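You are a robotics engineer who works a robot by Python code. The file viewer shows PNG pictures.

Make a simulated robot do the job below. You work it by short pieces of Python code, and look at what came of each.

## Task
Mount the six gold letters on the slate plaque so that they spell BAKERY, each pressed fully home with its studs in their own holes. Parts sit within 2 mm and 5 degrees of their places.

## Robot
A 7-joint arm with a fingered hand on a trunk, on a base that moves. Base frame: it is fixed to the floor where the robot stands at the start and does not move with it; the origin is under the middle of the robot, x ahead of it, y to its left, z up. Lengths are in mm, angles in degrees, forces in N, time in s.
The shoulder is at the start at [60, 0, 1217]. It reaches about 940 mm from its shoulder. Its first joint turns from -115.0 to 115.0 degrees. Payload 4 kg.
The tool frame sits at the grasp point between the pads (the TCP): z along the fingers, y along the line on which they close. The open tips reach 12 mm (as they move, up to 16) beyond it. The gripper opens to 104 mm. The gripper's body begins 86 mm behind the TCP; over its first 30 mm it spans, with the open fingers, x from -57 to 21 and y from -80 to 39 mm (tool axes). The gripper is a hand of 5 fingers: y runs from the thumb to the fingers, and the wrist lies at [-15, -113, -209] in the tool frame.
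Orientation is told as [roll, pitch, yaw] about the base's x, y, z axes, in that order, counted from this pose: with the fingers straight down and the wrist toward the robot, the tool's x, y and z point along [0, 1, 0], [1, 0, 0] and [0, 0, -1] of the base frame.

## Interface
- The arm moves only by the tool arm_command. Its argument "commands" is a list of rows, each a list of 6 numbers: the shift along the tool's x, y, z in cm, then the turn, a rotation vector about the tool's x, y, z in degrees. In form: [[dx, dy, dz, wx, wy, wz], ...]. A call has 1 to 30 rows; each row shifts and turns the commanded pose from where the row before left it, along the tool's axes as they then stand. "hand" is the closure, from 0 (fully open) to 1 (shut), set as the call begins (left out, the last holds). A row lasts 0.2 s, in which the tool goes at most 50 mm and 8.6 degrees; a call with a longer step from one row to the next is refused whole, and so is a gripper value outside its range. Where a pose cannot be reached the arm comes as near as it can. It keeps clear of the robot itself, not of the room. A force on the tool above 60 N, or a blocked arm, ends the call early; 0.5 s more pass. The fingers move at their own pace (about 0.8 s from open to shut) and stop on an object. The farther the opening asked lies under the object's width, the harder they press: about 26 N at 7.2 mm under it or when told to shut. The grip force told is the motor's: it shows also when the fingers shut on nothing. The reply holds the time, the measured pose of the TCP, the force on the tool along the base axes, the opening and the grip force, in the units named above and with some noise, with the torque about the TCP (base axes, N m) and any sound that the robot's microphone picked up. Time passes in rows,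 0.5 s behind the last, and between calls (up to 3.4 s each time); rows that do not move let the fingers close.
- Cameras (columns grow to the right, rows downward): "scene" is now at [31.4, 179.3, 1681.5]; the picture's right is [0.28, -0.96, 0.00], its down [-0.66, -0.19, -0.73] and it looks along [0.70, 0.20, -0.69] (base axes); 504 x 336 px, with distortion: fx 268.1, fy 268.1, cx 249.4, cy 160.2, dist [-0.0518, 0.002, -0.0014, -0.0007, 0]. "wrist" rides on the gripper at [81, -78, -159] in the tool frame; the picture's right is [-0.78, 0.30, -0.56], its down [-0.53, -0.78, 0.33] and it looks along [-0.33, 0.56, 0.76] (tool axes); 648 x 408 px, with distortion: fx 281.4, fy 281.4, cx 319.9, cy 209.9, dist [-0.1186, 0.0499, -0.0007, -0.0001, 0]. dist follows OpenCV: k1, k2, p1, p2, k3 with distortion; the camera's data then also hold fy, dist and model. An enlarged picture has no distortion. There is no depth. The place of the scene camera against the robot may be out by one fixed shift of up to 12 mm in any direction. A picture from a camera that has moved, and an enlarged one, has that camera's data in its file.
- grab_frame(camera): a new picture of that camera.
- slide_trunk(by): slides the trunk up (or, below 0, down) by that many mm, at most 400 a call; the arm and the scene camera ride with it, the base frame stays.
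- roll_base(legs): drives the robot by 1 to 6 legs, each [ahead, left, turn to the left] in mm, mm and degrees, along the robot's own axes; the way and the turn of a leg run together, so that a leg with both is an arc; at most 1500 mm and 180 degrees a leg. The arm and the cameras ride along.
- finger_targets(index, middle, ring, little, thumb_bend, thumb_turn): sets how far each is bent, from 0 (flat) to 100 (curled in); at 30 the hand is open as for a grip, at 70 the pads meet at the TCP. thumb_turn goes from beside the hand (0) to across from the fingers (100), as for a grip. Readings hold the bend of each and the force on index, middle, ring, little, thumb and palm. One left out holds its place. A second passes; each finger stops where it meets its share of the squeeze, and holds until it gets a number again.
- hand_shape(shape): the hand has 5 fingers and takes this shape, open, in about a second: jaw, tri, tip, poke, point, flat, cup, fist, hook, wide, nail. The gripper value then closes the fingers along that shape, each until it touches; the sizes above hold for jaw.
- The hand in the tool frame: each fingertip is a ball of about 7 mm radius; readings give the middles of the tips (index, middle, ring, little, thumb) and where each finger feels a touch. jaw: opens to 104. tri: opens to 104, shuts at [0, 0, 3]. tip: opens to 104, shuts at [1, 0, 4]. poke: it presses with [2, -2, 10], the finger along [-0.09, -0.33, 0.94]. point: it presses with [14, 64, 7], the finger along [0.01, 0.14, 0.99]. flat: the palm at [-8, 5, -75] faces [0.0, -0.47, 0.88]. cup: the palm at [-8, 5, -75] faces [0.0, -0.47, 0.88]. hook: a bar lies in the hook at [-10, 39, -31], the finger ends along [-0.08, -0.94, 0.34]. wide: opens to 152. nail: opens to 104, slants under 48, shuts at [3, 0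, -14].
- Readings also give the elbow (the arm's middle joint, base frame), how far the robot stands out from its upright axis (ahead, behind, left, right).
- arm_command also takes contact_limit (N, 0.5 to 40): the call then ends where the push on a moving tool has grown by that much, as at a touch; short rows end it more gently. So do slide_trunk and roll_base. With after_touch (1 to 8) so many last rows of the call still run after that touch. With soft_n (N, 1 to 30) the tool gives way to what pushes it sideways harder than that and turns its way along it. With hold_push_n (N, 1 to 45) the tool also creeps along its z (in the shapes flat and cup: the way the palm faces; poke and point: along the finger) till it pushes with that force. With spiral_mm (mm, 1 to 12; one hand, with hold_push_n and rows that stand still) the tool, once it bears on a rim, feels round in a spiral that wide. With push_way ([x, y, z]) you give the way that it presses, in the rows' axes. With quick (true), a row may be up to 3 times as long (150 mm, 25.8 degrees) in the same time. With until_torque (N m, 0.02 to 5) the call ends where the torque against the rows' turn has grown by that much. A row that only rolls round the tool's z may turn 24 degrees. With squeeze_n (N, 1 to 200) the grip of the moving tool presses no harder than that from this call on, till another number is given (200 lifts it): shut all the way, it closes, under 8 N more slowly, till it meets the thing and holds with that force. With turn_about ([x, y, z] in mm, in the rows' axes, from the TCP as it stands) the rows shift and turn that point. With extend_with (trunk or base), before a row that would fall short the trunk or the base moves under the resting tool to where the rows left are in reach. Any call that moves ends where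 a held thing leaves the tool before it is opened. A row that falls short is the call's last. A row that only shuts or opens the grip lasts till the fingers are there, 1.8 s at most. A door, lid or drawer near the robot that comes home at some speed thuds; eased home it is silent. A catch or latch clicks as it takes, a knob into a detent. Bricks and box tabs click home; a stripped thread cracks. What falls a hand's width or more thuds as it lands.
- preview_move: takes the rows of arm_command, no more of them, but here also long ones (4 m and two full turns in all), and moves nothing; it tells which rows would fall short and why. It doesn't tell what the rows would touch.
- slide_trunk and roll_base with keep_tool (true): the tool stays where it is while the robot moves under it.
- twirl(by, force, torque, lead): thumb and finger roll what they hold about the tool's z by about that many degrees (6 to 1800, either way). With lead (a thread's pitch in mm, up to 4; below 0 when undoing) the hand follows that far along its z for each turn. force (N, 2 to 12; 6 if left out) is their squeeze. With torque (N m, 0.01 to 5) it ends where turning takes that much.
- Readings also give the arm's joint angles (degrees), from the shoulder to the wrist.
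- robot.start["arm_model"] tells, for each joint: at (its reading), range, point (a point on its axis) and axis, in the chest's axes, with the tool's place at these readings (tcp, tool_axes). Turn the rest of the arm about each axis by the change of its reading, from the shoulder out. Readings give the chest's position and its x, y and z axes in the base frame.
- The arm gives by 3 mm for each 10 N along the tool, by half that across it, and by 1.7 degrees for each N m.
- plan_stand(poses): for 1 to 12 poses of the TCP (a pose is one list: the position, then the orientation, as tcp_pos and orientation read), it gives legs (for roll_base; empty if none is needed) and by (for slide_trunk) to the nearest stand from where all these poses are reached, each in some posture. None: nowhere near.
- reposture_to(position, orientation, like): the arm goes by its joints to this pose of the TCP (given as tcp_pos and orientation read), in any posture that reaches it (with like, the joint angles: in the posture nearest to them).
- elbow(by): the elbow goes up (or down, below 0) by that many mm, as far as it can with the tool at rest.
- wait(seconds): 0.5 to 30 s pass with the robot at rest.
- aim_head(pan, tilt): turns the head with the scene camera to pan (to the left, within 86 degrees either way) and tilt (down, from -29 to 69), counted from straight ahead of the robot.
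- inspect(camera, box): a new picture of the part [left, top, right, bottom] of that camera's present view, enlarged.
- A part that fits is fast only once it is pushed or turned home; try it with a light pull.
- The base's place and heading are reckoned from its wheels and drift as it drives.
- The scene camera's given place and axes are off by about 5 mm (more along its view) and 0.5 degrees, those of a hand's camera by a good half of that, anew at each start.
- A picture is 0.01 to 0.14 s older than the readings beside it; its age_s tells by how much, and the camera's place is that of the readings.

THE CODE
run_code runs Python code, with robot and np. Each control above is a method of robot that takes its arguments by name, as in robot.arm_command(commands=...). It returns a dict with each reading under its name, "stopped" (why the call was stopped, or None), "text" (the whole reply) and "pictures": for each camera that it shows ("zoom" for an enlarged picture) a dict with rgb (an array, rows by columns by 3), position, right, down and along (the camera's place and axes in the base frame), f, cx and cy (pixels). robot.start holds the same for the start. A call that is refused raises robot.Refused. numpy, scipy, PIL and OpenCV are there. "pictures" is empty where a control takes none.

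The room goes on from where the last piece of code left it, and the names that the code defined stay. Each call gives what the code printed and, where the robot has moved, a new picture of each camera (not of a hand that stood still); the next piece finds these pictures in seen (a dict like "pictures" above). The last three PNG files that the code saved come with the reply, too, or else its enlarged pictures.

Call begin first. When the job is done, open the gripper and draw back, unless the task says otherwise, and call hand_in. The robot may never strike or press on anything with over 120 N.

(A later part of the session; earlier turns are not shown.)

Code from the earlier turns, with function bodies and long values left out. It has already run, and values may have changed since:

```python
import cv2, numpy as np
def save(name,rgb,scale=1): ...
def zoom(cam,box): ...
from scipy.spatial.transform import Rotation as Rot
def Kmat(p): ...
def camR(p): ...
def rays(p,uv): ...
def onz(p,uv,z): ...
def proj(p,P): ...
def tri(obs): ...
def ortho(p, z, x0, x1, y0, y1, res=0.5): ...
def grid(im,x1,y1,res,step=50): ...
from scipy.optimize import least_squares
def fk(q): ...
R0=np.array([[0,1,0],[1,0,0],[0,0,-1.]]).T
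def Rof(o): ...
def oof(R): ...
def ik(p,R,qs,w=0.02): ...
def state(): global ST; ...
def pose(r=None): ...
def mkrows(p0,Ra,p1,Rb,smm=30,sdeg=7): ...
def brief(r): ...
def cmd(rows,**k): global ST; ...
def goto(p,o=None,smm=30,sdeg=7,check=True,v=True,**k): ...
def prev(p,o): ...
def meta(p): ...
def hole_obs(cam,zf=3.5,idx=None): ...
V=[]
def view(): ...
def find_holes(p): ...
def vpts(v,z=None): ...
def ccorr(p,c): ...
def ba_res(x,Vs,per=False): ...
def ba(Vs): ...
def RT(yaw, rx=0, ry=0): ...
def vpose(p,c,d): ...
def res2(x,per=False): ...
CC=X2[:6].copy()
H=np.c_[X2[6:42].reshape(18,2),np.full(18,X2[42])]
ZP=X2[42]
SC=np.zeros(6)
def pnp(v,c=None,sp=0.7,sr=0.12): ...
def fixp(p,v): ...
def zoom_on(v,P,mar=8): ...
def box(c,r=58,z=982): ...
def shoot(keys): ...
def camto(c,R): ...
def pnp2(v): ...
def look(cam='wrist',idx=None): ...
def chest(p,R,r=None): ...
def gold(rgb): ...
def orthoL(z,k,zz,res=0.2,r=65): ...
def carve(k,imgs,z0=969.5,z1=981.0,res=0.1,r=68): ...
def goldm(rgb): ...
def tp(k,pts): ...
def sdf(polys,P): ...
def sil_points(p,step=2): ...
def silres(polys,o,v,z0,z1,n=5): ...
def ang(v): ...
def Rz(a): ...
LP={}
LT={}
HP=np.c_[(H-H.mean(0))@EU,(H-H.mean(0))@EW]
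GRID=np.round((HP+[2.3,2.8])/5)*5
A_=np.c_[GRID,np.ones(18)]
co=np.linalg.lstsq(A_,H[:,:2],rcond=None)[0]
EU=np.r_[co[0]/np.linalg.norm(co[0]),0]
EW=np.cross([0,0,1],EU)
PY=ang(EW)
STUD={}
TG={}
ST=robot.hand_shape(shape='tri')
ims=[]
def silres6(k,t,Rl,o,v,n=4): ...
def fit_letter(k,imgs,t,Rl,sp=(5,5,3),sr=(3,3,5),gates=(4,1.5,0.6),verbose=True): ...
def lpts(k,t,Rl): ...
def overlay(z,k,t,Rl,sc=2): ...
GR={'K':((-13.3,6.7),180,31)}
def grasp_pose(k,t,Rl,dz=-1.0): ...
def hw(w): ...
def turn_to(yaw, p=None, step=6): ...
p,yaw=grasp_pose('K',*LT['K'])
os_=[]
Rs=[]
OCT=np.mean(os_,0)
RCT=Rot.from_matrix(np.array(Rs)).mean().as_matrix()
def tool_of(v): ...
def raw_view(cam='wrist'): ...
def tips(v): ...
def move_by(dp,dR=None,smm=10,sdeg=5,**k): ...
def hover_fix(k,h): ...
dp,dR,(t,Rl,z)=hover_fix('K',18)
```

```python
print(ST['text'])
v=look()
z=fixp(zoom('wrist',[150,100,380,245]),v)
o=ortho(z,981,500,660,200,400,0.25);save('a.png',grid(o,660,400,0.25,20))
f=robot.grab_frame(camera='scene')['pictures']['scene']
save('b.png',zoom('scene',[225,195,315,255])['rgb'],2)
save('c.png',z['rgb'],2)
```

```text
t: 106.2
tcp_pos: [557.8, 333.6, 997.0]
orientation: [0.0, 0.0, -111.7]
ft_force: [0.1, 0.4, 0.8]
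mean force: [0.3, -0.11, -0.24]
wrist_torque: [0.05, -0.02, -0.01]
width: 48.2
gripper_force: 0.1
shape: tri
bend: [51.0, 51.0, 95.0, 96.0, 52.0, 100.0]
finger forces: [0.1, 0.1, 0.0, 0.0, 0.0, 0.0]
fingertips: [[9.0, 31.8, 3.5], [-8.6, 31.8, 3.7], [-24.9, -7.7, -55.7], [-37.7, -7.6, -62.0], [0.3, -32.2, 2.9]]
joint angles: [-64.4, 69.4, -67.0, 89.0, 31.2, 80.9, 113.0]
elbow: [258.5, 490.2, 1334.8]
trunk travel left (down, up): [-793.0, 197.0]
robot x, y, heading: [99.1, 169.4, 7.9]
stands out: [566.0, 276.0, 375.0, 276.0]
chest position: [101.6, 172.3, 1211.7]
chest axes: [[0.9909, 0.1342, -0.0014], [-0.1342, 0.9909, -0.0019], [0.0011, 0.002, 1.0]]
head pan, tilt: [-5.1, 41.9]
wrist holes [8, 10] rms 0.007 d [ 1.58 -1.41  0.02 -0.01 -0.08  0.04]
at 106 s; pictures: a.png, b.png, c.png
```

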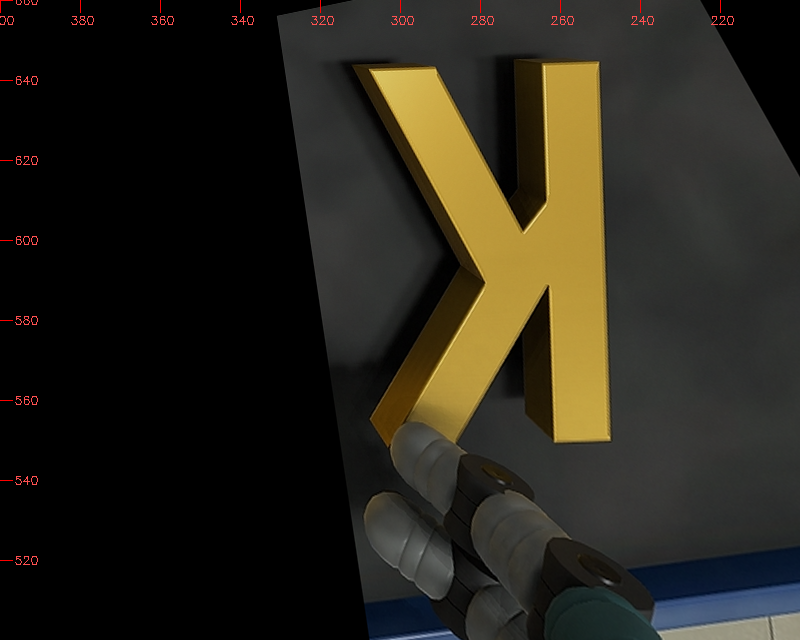

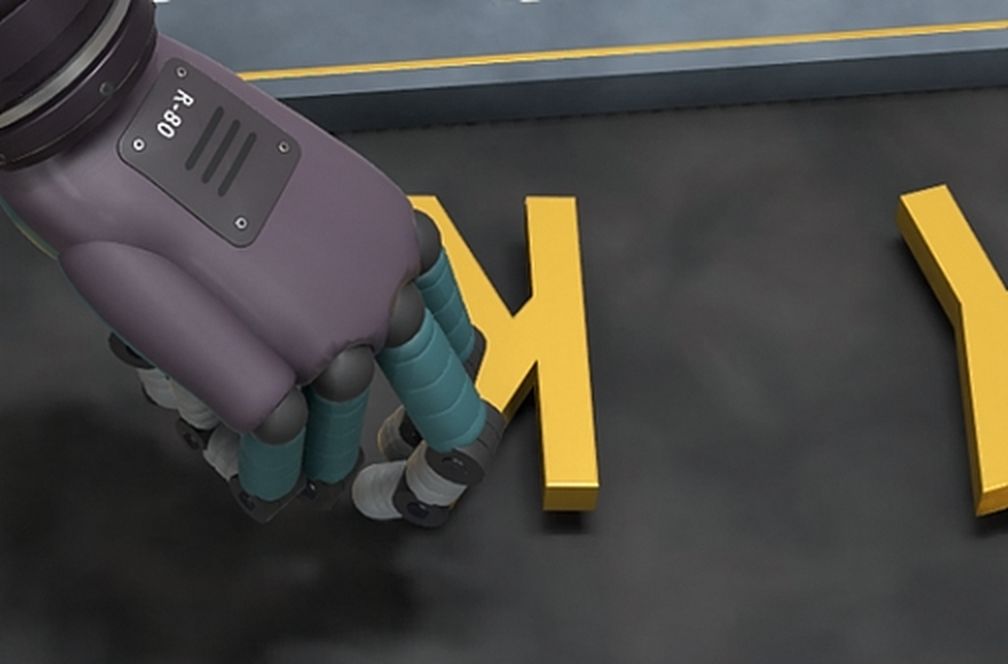

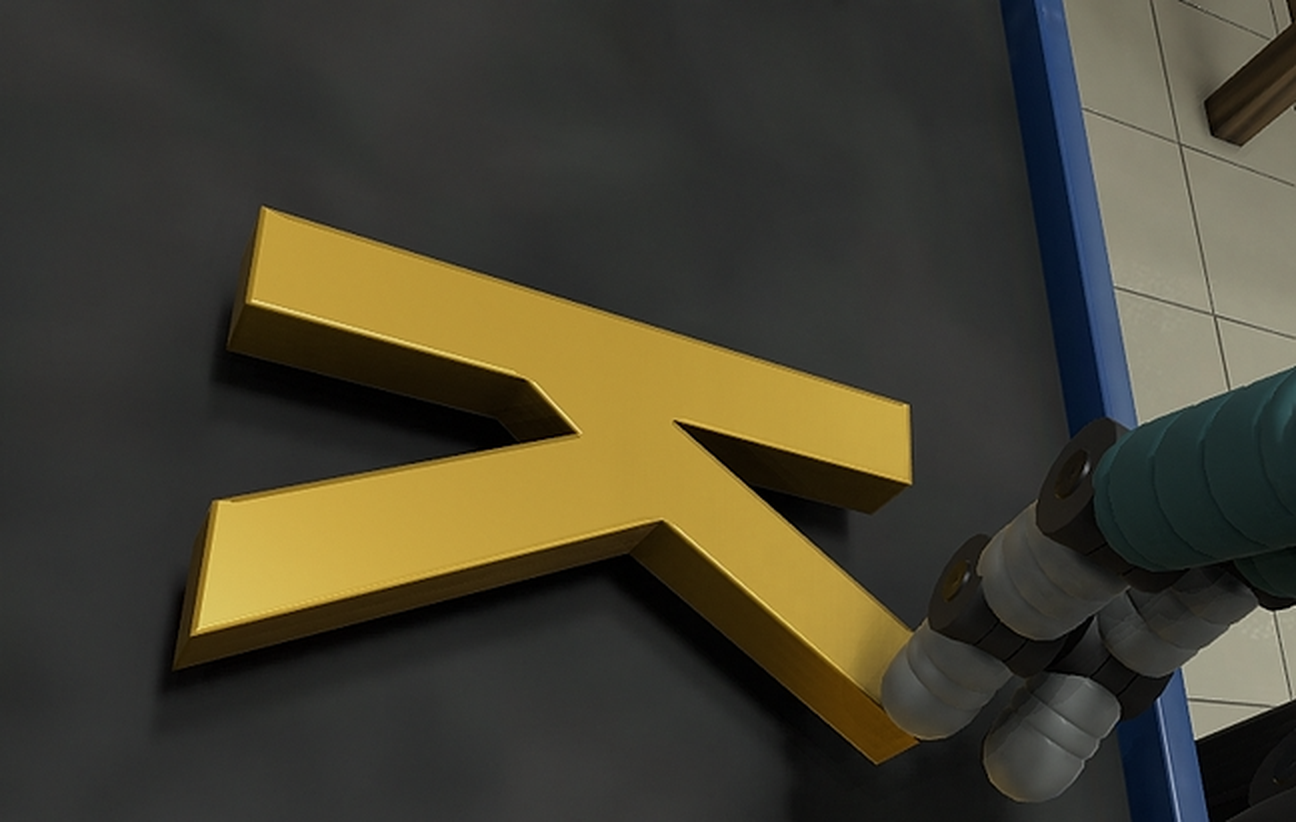

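```python
t,Rl=fit_letter('K',[z],np.array([596.5,278,981.]),Rz(91.8),sp=(5,5,1),sr=(.3,.3,5));LT['K']=(t,Rl)
move_by([0,0,45],smm=10,contact_limit=5);print(ST['text'][-300:])
p,yaw=grasp_pose('K',*LT['K']);turn_to(yaw,p+[0,0,60])
state();vs=look('scene');print(vs['d'])
for k in 'BAKERY':
    zz=zoom_on(vs,lpts(k,*LT[k]))
    try: fit_letter(k,[zz],*LT[k],sp=(5,5,1),sr=(.3,.3,5));print('   was',LT[k][0],ang(LT[k][1][:,0]))
    except Exception as e: print(k,e)
```

```text
fit K [596.32 277.62 980.9 ] rpy [-0.17 -0.05 91.82] n [(654, 989)] med [0.036]
tcp [555.8, 334.2, 1042.3] ori [0.0, 0.0, -111.7] F [-0.2, 0.4, -0.5] T [-0.01, 0.0, -0.01] w 48.2 gf 0.1 stop None
 [80.0, -120.0]
trunk travel left (down, up): [-793.0, 197.0]
robot x, y, heading: [99.1, 169.4, 7.9]
stands out: [567.0, 276.0, 371.0, 276.0]
chest position: [102.8, 173.4, 1213.6]
chest axes: [[0.9909, 0.1342, -0.0014], [-0.1343, 0.9909, -0.0019], [0.0011, 0.002, 1.0]]
head pan, tilt: [-5.1, 41.9]
tcp [589.8, 262.6, 1041.6] ori [-0.2, 0.3, -87.8] F [0.5, 0.5, -0.5] T [0.03, 0.01, 0.03] w 48.2 gf 0.1 stop None q [-63.4, 61.7, -70.4, 98.7, 23.2, 61.7, 87.7] elbow [260.3, 468.9, 1377.6]
scene holes [4, 7, 9, 11, 12, 13, 14, 15, 16, 17] rms 0.039 d [ 2.91 -1.66 -1.91 -0.11  0.04 -0.38]
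[ 2.91 -1.66 -1.91 -0.11  0.04 -0.38]
fit B [857.97 510.37 980.7 ] rpy [-0.02  0.12  9.34] n [(141, 202)] med [0.062]
   was [857.82 510.2  981.  ] 9.500122933169777
fit A [535.44 457.92 983.31] rpy [ 0.51  0.02 91.87] n [(307, 313)] med [0.037]
   was [536.61 458.09 981.  ] 91.8247671874941
fit K [595.64 277.94 981.96] rpy [ 0.29  0.12 91.67] n [(263, 556)] med [0.04]
   was [596.32 277.62 980.9 ] 91.82317566137054
fit E [899.13 228.28 980.09] rpy [   0.22   -0.43 -166.46] n [(241, 663)] med [0.065]
   was [898.1  228.51 981.  ] -166.28385099765728
fit R [614.42 -20.92 977.49] rpy [-0.19  0.14 97.14] n [(326, 397)] med [0.054]
   was [611.94 -18.95 981.  ] 97.08648118775938
fit Y [607.68 132.21 979.39] rpy [ -0.19   0.13 109.08] n [(246, 428)] med [0.043]
   was [606.66 132.8  981.  ] 109.04397947495613
at 110 s; pictures: scene, wrist, 319_zoom.png, 320_zoom.png, 321_zoom.png
```

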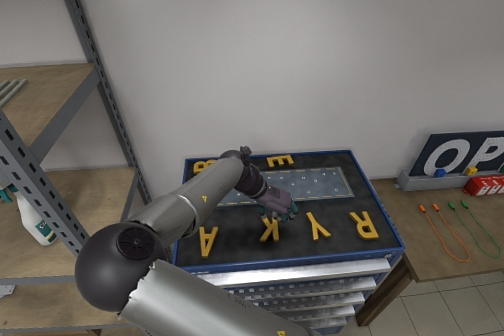

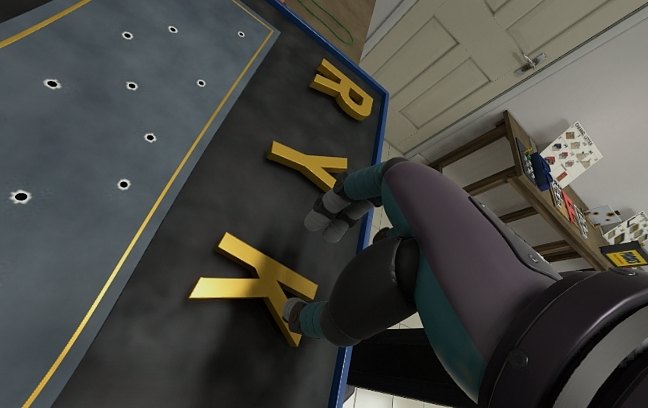

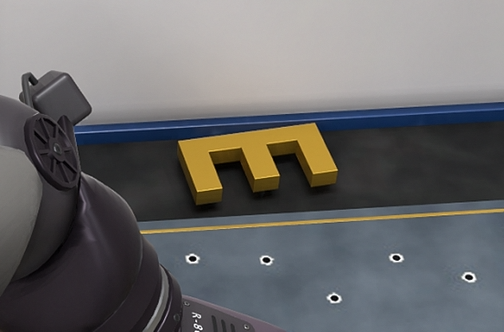

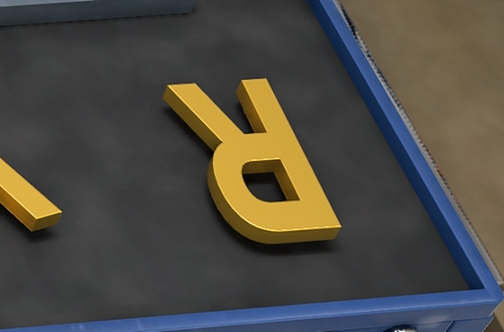

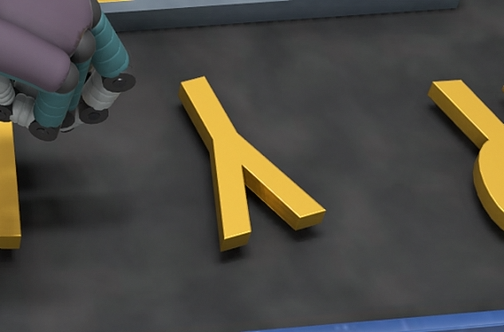

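```python
def descend(k,hs=(35,18,8,0)):
    for h in hs:
        dp,dR,(t,Rl,z)=hover_fix(k,h)
        if np.linalg.norm(dp[:2])>6 or fitn(k,z,t,Rl)<120: print('letter not as expected');return False
        r=move_by(dp,dR,smm=5,contact_limit=4)
        if r['stopped']: return False
    dp,dR,(t,Rl,z)=hover_fix(k,hs[-1]);print('left',dp);print((tips(raw_view())-t)@Rl)
    save('a.png',overlay(z,k,t,Rl));return True
def fitn(k,z,t,Rl):
    pts,col=sil_points(z);return int((abs(silres6(k,t,Rl,np.array(z['position']),rays(z,pts)))<0.3).sum())
descend('K')
```

```text
fit K [595.74 277.54 981.57] rpy [-0.11 -0.19 91.78] n [(638, 792)] med [0.026]
goal [589.46 264.04 980.51] -88.22487675588388 tool [ 591.13  261.17 1041.14] [ -0.2    0.18 -87.97]
tcp [590.1, 265.5, 1015.2] ori [0.1, 0.3, -88.0] F [-0.4, 0.4, -0.1] T [0.01, 0.0, 0.0] w 48.2 gf 0.0 stop None
fit K [595.33 277.1  981.  ] rpy [-0.16 -0.32 91.77] n [(583, 698)] med [0.028]
goal [589.04 263.6  979.91] -88.23089637573327 tool [ 589.88  263.88 1014.42] [  0.24   0.25 -88.02]
tcp [589.2, 265.0, 998.3] ori [0.3, 0.0, -88.6] F [0.5, -0.4, 0.5] T [0.0, -0.03, -0.01] w 48.2 gf 0.0 stop None
fit K [596.22 277.5  981.2 ] rpy [-0.07 -0.25 91.78] n [(540, 628)] med [0.026]
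goal [589.94 264.   980.13] -88.21604966629405 tool [590.04 263.79 997.52] [  0.17   0.18 -88.48]
tcp [590.1, 264.6, 989.0] ori [-0.3, -0.6, -88.1] F [-0.2, 0.2, 0.2] T [-0.02, -0.01, 0.02] w 48.2 gf 0.1 stop None
fit K [595.77 278.63 982.09] rpy [-0.07 -0.3  91.74] n [(522, 607)] med [0.028]
goal [589.47 265.14 981.01] -88.25901454512223 tool [590.02 265.12 989.14] [ -0.3   -0.37 -88.03]
tcp [589.3, 266.4, 979.3] ori [0.1, 0.0, -88.4] F [-0.3, -0.5, 0.0] T [0.0, -0.02, 0.02] w 48.2 gf 0.1 stop None
fit K [595.71 277.72 981.26] rpy [-0.1  -0.19 91.75] n [(495, 566)] med [0.026]
goal [589.42 264.22 980.2 ] -88.25325127211443 tool [588.95 265.57 979.92] [  0.13  -0.   -88.54]
left [ 0.47 -1.35  0.27]
[[-43.8   -1.71  -4.66]
 [-43.71  15.89  -4.87]
 [ 20.25   6.66  -4.29]]
at 118 s; pictures: scene, wrist, a.png
```

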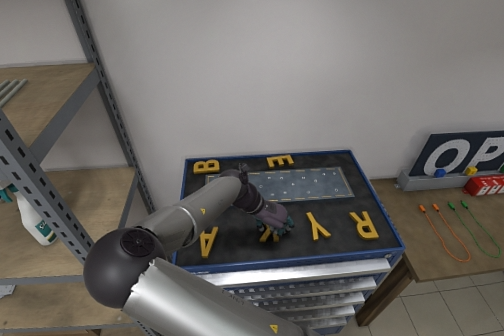

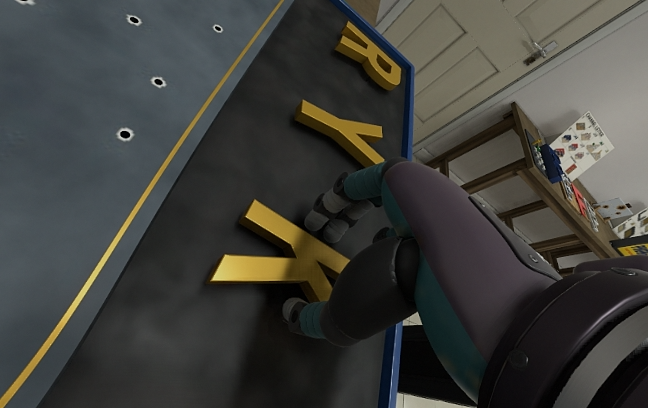

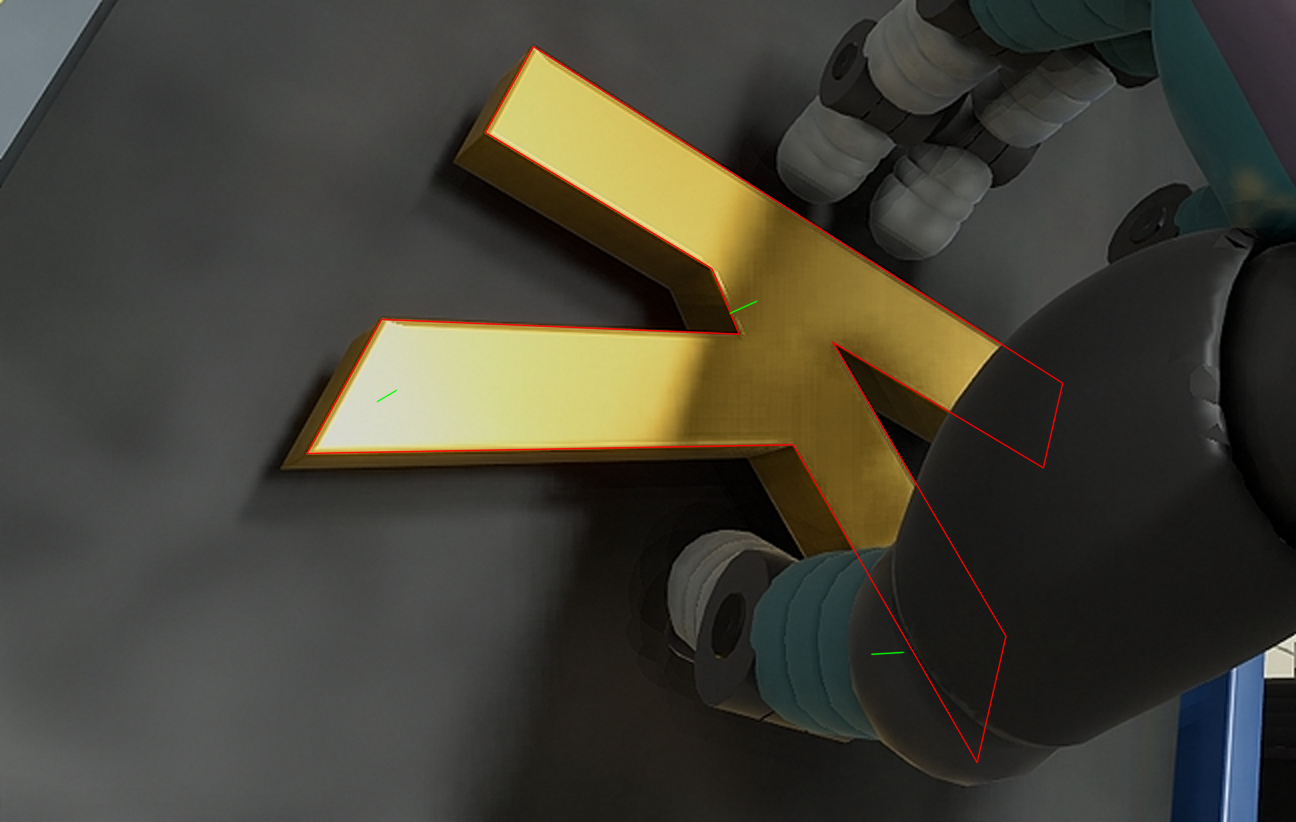

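```python
HELD={}
def held_fit(k,guess=None,show=None):
    v=raw_view();pt,Rt=tool_of(v)
    if guess is None: t0,R0_=pt+Rt@HELD[k][0],Rt@HELD[k][1]
    else: t0,R0_=guess
    z=zoom_on(v,lpts(k,t0,R0_));t,Rl=fit_letter(k,[z],t0,R0_,sp=(3,3,3),sr=(4,4,4))
    HELD[k]=(Rt.T@(t-pt),Rt.T@Rl)
    print(' in tool',HELD[k][0],Rot.from_matrix(R0@HELD[k][1]).as_euler('xyz',degrees=True),'tips',((tips(v)-t)@Rl).round(1).tolist())
    if show: save(show,overlay(z,k,t,Rl))
    return t,Rl
def fing(): print(' w',ST['width'],'gf',ST['gripper_force'],'ff',ST['finger forces'],'F',ST.get('mean force',ST['ft_force']))
state();fing()
cmd([[0]*6]*8,hand=1,squeeze_n=14);fing();print(ST['text'])
held_fit('K',LT['K'])
move_by([0,0,25],smm=5);state();fing()
held_fit('K',show='a.png')
```

```text
w 48.2 gf 0.1 ff [0.0, 0.0, 0.0, 0.0, 0.0, 0.0] F [0.01, 0.04, -0.42]
 w 25.4 gf 14.1 ff [7.9, 5.1, 0.1, 0.0, 13.0, 0.0] F [0.08, -0.04, 0.11]
t: 120.7
tcp_pos: [589.5, 266.3, 979.3]
orientation: [0.1, 0.0, -88.4]
ft_force: [0.1, 0.3, 0.2]
mean force: [0.08, -0.04, 0.11]
wrist_torque: [0.0, -0.01, 0.0]
width: 25.4
gripper_force: 14.1
shape: tri
bend: [61.0, 61.0, 100.0, 100.0, 59.0, 100.0]
finger forces: [7.9, 5.1, 0.1, 0.0, 13.0, 0.0]
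fingertips: [[9.2, 17.8, 3.8], [-9.1, 19.9, 3.8], [-25.1, -6.0, -66.0], [-37.7, -6.0, -70.2], [-0.7, -22.4, 3.5]]
touch: [[8.3, 13.4, 4.2], [-9.9, 15.2, 2.5], -, -, [-0.6, -17.9, 3.0]]
joint angles: [-61.8, 67.5, -64.8, 98.9, 27.1, 56.5, 91.1]
elbow: [273.0, 480.8, 1345.8]
joints allow a turn about the tool's z of: [110.0, -120.0]
trunk travel left (down, up): [-793.0, 197.0]
robot x, y, heading: [99.1, 169.4, 7.9]
stands out: [540.0, 276.0, 369.0, 276.0]
chest position: [102.9, 172.0, 1213.4]
chest axes: [[0.9909, 0.1342, -0.0013], [-0.1342, 0.9909, -0.0017], [0.0011, 0.0019, 1.0]]
head pan, tilt: [-5.1, 41.9]
fit K [594.27 280.86 981.83] rpy [ 1.29 -1.74 95.13] n [(470, 625)] med [0.03]
 in tool [  5.77 -15.22  -1.72] [   1.43   -1.75 -176.32] tips [[-33.3, -1.4, -4.5], [-34.2, 17.0, -4.9], [7.4, 5.9, -5.6]]
tcp [588.1, 265.4, 1006.4] ori [0.1, 0.0, -88.4] F [0.8, -0.2, -1.1] T [0.01, -0.01, 0.02] w 24.8 gf 14.0 stop None
 w 24.8 gf 14.0 ff [7.7, 5.2, 0.0, 0.0, 13.2, 0.0] F [-0.15, 0.22, -0.73]
fit K [ 594.05  279.24 1006.23] rpy [ 2.34 -1.36 95.03] n [(497, 759)] med [0.042]
 in tool [  5.96 -15.35  -1.29] [   2.55   -1.38 -176.45] tips [[-33.4, -1.4, -4.2], [-33.9, 17.3, -4.7], [7.3, 6.0, -5.2]]
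at 123 s; pictures: scene, wrist, a.png
```

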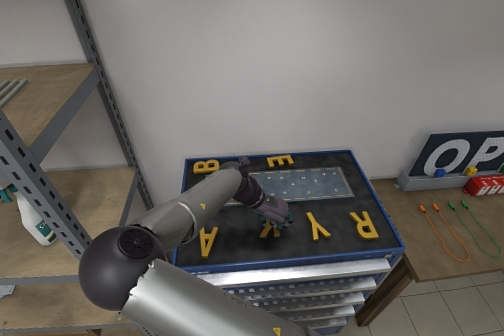

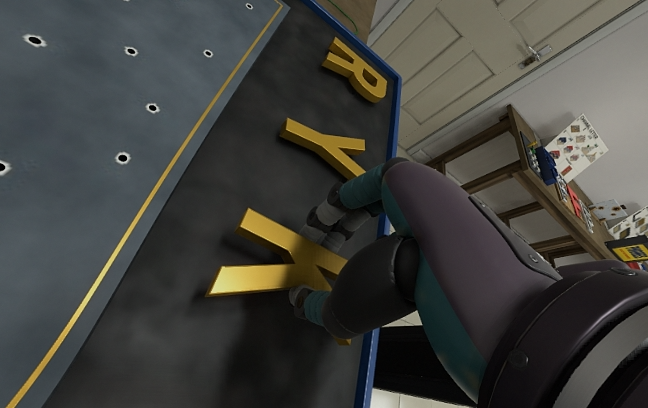

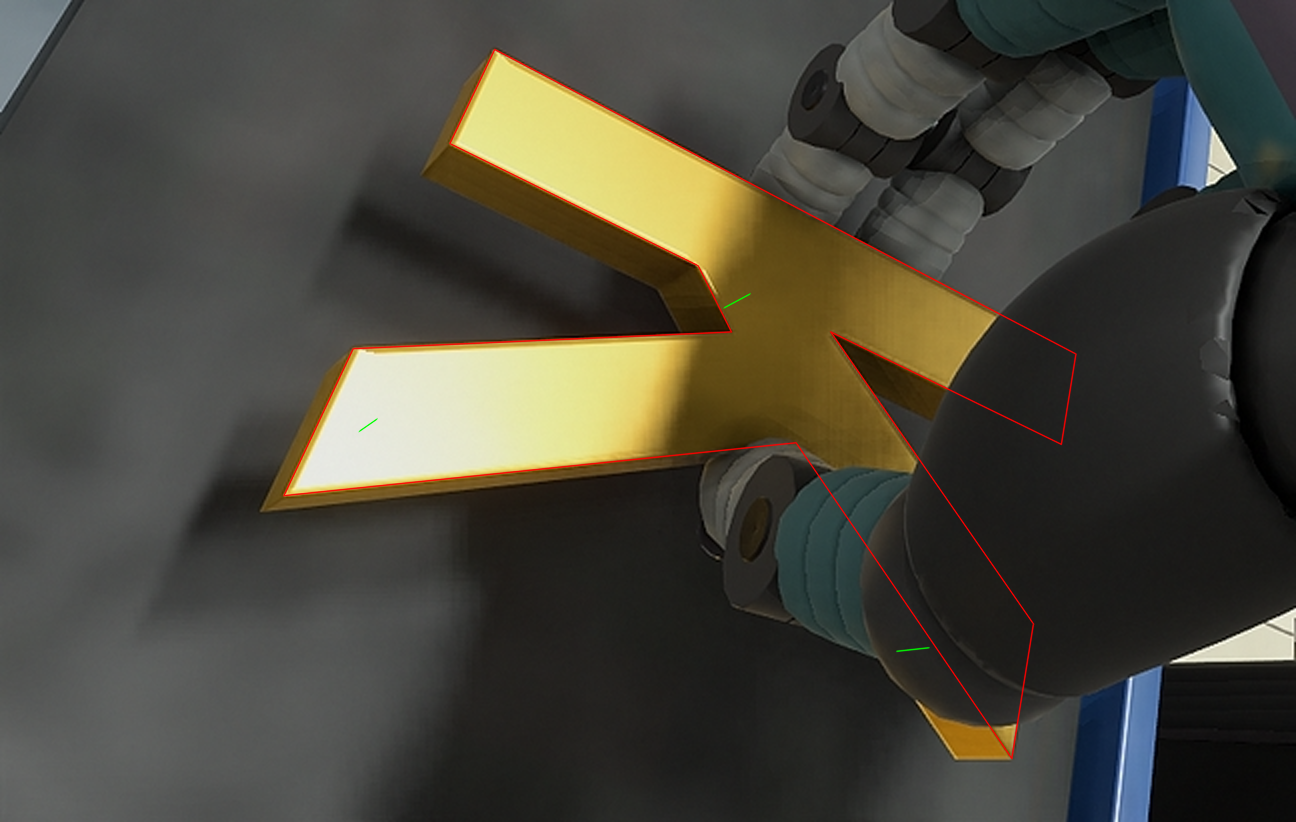

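```python
goto([590,265,1130],[0,0,-88],smm=20)
Rs_=Rot.from_euler('y',45,degrees=True).as_matrix()@Rof([0,0,-70])
print(Rs_[:,2]);print(prev([500,230,1430],Rs_))
q,e=ik(*chest([500,230,1430],Rs_),np.array(ST['joint angles']));print(q,e,fk(q)[2][3])
```

```text
tcp [588.9, 265.4, 1126.7] ori [0.1, 0.0, -87.9] F [-0.7, -0.2, -0.9] T [0.0, 0.0, 0.02] w 24.8 gf 14.2 stop None
[-0.71  0.   -0.71]
would fall short: row 4 (row 4: joint 6 at its end (1 is at the shoulder); short by 70.0 mm and 11.0 degrees; the last pose is in reach with the trunk moved by 100.0 mm; with extend_with the robot looks for a place from which the rows are in reach)
fingertips at the last pose, as now bent (base frame): [[509.0, 216.0, 1419.0], [498.0, 209.0, 1431.0], [531.0, 225.0, 1496.0], [525.0, 223.0, 1507.0], [494.0, 251.0, 1435.0]]
[-58.69  44.81 -99.72  68.66  -0.   113.    18.74] 56.188522525326455 [187.12 210.38 248.62]
at 125 s; pictures: scene, wrist
```

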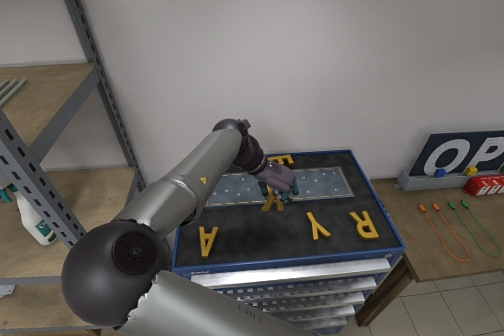

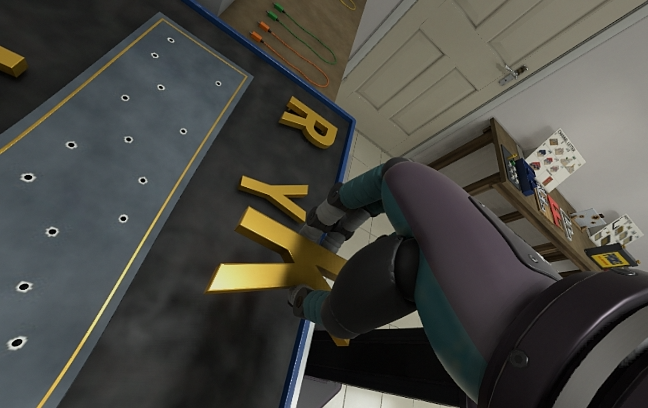

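```python
turn_to(-40,[700,250,1150]);turn_to(50,[700,200,1150]);turn_to(90,[620,130,1200])
held_fit('K')
Rs_=Rot.from_euler('x',70,degrees=True).as_matrix()@Rof([0,0,90])
print(Rs_[:,2]);print(prev([480,100,1480],Rs_))
q,e=ik(*chest([480,100,1480],Rs_),np.array(ST['joint angles']));print(q,e,fk(q)[2][3])
```

```text
tcp [701.9, 252.5, 1153.8] ori [-0.2, -0.2, -40.1] F [0.1, 0.1, -0.1] T [-0.01, 0.02, 0.02] w 24.8 gf 13.6 stop None q [-51.5, 41.2, -63.1, 91.8, 11.7, 40.9, 44.6] elbow [279.0, 375.9, 1475.2]
tcp [699.3, 198.7, 1148.7] ori [0.1, -0.1, 49.9] F [-0.1, -0.8, -0.2] T [-0.01, -0.03, -0.03] w 24.8 gf 14.0 stop None q [18.8, 29.2, 2.5, 88.2, 41.1, 49.6, -82.6] elbow [329.4, 141.8, 1518.7]
tcp [620.1, 129.6, 1200.3] ori [-0.2, 0.0, 90.0] F [0.1, -0.4, -0.2] T [0.01, -0.01, 0.01] w 24.8 gf 13.9 stop None q [31.6, 28.8, 7.1, 80.0, 31.9, 84.6, -114.1] elbow [314.8, 110.1, 1521.3]
fit K [ 613.76  112.46 1199.78] rpy [  2.95  -1.42 -86.99] n [(416, 1147)] med [0.037]
 in tool [  6.39 -15.42  -1.09] [   2.9    -1.53 -176.89] tips [[-33.4, -1.2, -3.9], [-34.1, 17.5, -4.6], [6.7, 5.9, -4.4]]
[ 0.    0.94 -0.34]
every row is in reach
fingertips at the last pose, as now bent (base frame): [[473.0, 108.0, 1495.0], [491.0, 107.0, 1496.0], [507.0, 34.0, 1498.0], [519.0, 30.0, 1497.0], [482.0, 93.0, 1458.0]]
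[100.71  53.84  91.96  86.05  53.35  93.67 -84.81] 0.02181103289496138 [   6.54 -278.06  206.55]
at 133 s; pictures: scene, wrist, 360_zoom.png
```

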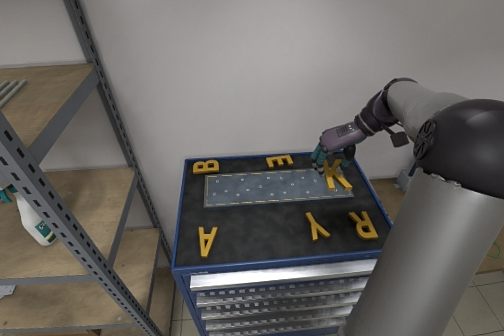

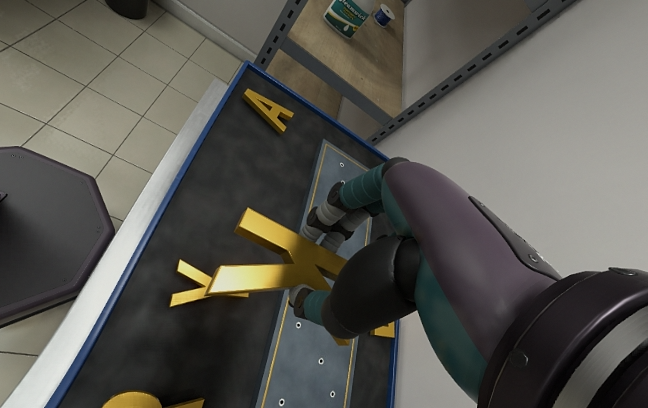

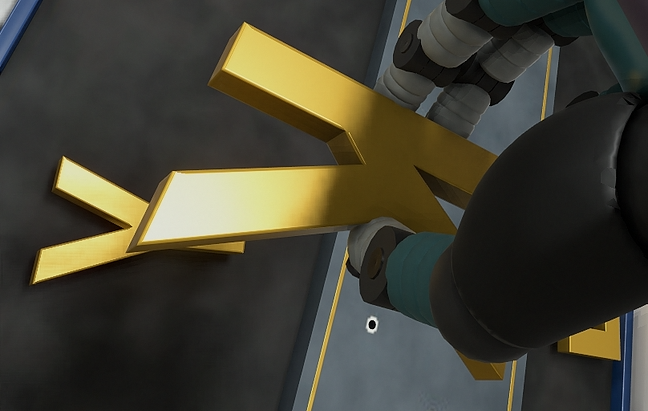

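```python
goto([520,140,1470],Rs_,smm=25,sdeg=5);print(ST['joint angles'],ST['elbow'])
robot.aim_head(pan=-35,tilt=22);state()
t,Rl=held_fit('K')
vs=raw_view('scene');zs=zoom_on(vs,lpts('K',t,Rl),mar=4)
t2,Rl2=fit_letter('K',[zs],t,Rl,sp=(6,6,6),sr=(1,1,1),gates=(10,4,1.5,0.6))
save('a.png',overlay(zs,'K',t2,Rl2,3));save('b.png',zs['rgb'],3)
```

```text
tcp [522.7, 136.7, 1471.6] ori [1.8, -70.2, 88.6] F [-0.1, 0.1, -0.8] T [0.02, -0.01, 0.03] w 24.8 gf 13.9 stop None
[79.4, 29.4, 50.6, 85.0, 80.3, 112.0, -97.5] [214.0, 15.3, 1517.5]
fit K [ 515.53  131.55 1455.54] rpy [  6.78  69.36 -85.89] n [(484, 891)] med [0.066]
 in tool [  6.57 -15.67  -0.76] [   3.2    -0.8  -178.01] tips [[-34.5, -0.4, -4.7], [-34.7, 16.9, -4.7], [7.8, 6.4, -4.8]]
fit K [ 512.04  134.49 1463.55] rpy [  6.87  70.24 -85.71] n [(36, 265)] med [0.135]
at 139 s; pictures: scene, wrist, a.png, b.png
```

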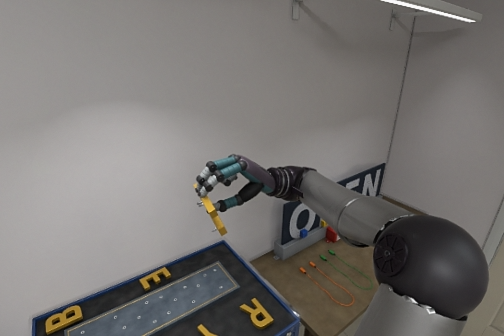

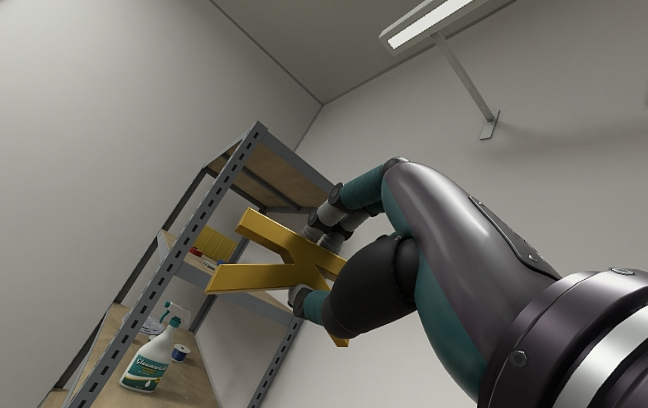

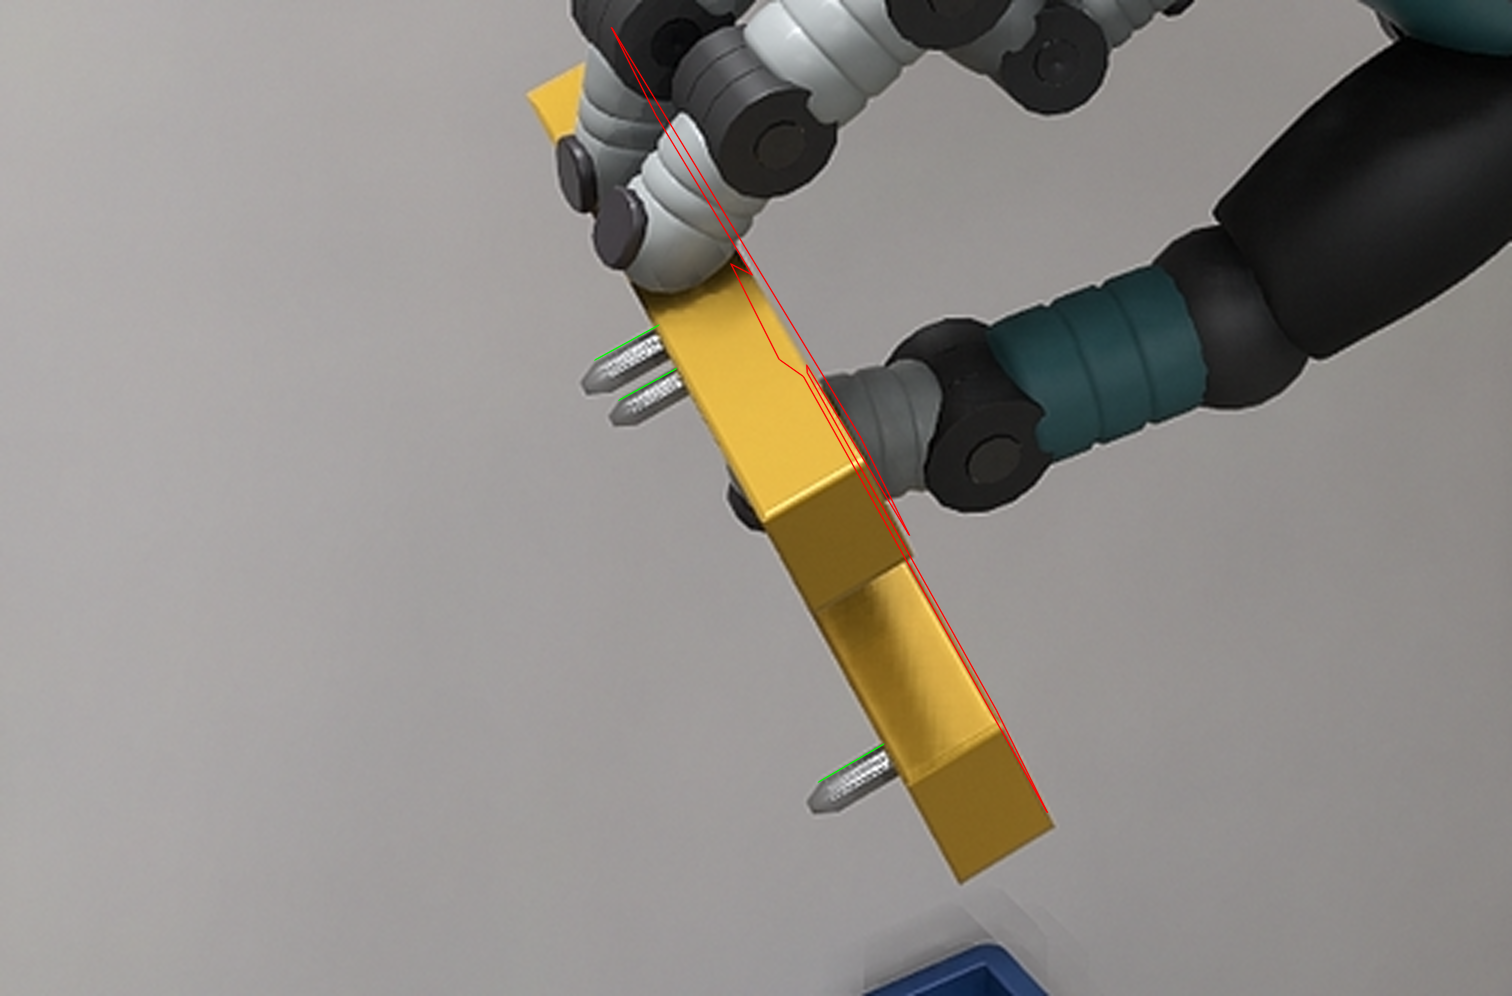

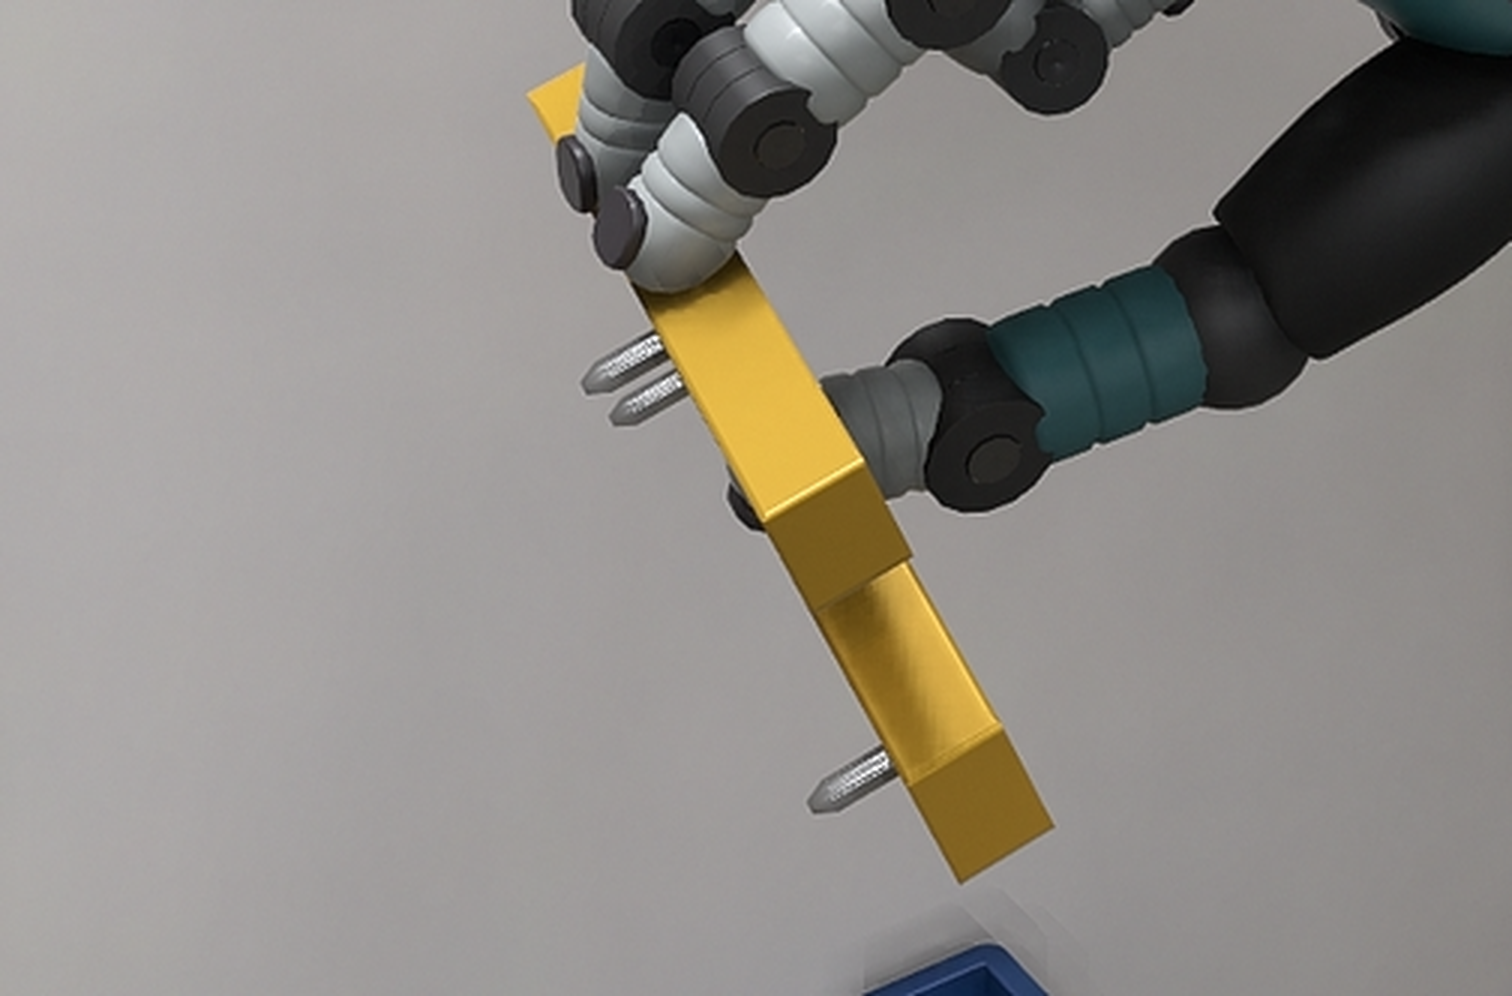

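```python
RTG=Rz(PY-90);SL_=22.0
def overlay(z,k,t,Rl,sc=2):
    im=cv2.resize(z['rgb'],None,fx=sc,fy=sc,interpolation=cv2.INTER_CUBIC)
    def pp(P): return (((proj(z,P)+0.5)*sc-0.5)*16).astype(np.int32)
    for p in LP[k]:
        cv2.polylines(im,[pp(np.c_[p,np.zeros(len(p))]@Rl.T+t)],True,(255,0,0),1,cv2.LINE_AA,4)
    for s_ in STUD[k]:
        a=pp(np.array([[*s_,-12],[*s_,-22]])@Rl.T+t);cv2.line(im,tuple(a[0].tolist()),tuple(a[1].tolist()),(0,255,0),1,cv2.LINE_AA,4)
    i='BAKERY'.index(k);a=np.linspace(0,2*np.pi,24)
    for h in H[3*i:3*i+3]: cv2.polylines(im,[pp(h+2.45*np.c_[np.cos(a),np.sin(a),0*a])],True,(0,255,255),1,cv2.LINE_AA,4)
    return im
def stud_err(k,t,Rl):
    i='BAKERY'.index(k);S_=np.c_[STUD[k],np.full(3,-SL_)]@Rl.T+t
    return (S_-H[3*i:3*i+3])@RTG
def measure(k,show='a.png',scene=False):
    v=look();pt,Rt=tool_of(v);t0,R0_=pt+Rt@HELD[k][0],Rt@HELD[k][1]
    z=zoom_on(v,lpts(k,t0,R0_));imgs=[z]
    t,Rl=fit_letter(k,imgs,t0,R0_,sp=(3,3,3),sr=(4,4,4))
    if scene:
        vs=look('scene');zs=zoom_on(vs,lpts(k,t,Rl),mar=3)
        print(' wrist only',stud_err(k,t,Rl).round(2).tolist())
        t,Rl=fit_letter(k,[z,zs],t,Rl,sp=(3,3,3),sr=(4,4,4),gates=(1.5,0.6));save('b.png',overlay(zs,k,t,Rl))
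    HELD[k]=(Rt.T@(t-pt),Rt.T@Rl)
    print(' stud err (right,up,height)',stud_err(k,t,Rl).round(2).tolist(),'rot',Rot.from_matrix(RTG.T@Rl).as_euler('xyz',degrees=True))
    if show: save(show,overlay(z,k,t,Rl))
    return t,Rl,pt,Rt
def delta_to(k,m,h,off=(0,0)):
    t,Rl,pt,Rt=m;dR=RTG@Rl.T;goal=TG[k]+[0,0,10+h]+RTG@np.array([*off,0])
    return goal+dR@(pt-t)-pt,dR
def carry_pose(k,h):
    Rt=RTG@HELD[k][1].T;return TG[k]+[0,0,10+h]-Rt@HELD[k][0],Rt
goto([620,150,1200],[0,0,90],smm=25,sdeg=5)
robot.aim_head(pan=-10,tilt=46)
held_fit('K')
p,Rt=carry_pose('K',40);print(p,oof(Rt),prev(p,Rt))
goto(p,Rt,smm=20);state();print(ST['joint angles'],ST['elbow'])
m=measure('K',scene=True)
```

```text
tcp [621.6, 151.5, 1199.2] ori [-0.1, -0.1, 90.1] F [-0.6, -0.1, 0.3] T [0.01, -0.01, 0.01] w 25.0 gf 14.1 stop None
fit K [ 615.01  134.96 1199.85] rpy [  3.66  -1.07 -86.38] n [(441, 1331)] med [0.042]
 in tool [  5.74 -15.76  -0.63] [   3.5    -1.16 -176.48] tips [[-33.7, -0.8, -3.6], [-34.3, 17.0, -4.5], [7.7, 6.3, -3.6]]
[ 766.99  298.19 1040.15] [ 3.56 -0.94 93.85] every row is in reach
fingertips at the last pose, as now bent (base frame): [[758.0, 313.0, 1036.0], [775.0, 316.0, 1036.0], [796.0, 294.0, 1104.0], [808.0, 293.0, 1107.0], [769.0, 274.0, 1036.0]]
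tcp [766.8, 297.3, 1037.4] ori [3.2, -0.7, 93.5] F [-0.1, -0.2, -0.6] T [0.01, -0.03, 0.03] w 25.0 gf 13.7 stop None
[21.0, 66.9, 35.5, 48.1, 5.6, 72.9, -91.0] [473.7, 107.2, 1351.2]
wrist holes [0, 1, 2, 4, 5, 7, 9, 10] rms 0.017 d [ 0.4  -0.55 -0.31 -0.09  0.01  0.03]
fit K [ 762.52  280.81 1038.32] rpy [  0.55   0.62 -83.39] n [(428, 1022)] med [0.069]
scene holes [0, 1, 2, 3, 4, 5, 8, 9, 10, 11, 13, 14, 15, 16, 17] rms 0.031 d [ 2.34 -1.92 -3.32 -0.13 -0.04 -0.34]
 wrist only [[1.05, 0.48, 37.66], [1.62, -0.03, 37.66], [0.46, -0.01, 36.9]]
fit K [ 762.44  280.46 1039.24] rpy [  0.35  -0.09 -83.4 ] n [(438, 1022), (168, 1224)] med [0.061, 0.102]
 stud err (right,up,height) [[1.66, 0.29, 38.33], [2.24, -0.23, 38.63], [1.07, -0.21, 38.14]] rot [ 0.35 -0.09 -0.83]
at 149 s; pictures: scene, wrist, b.png, a.png
```

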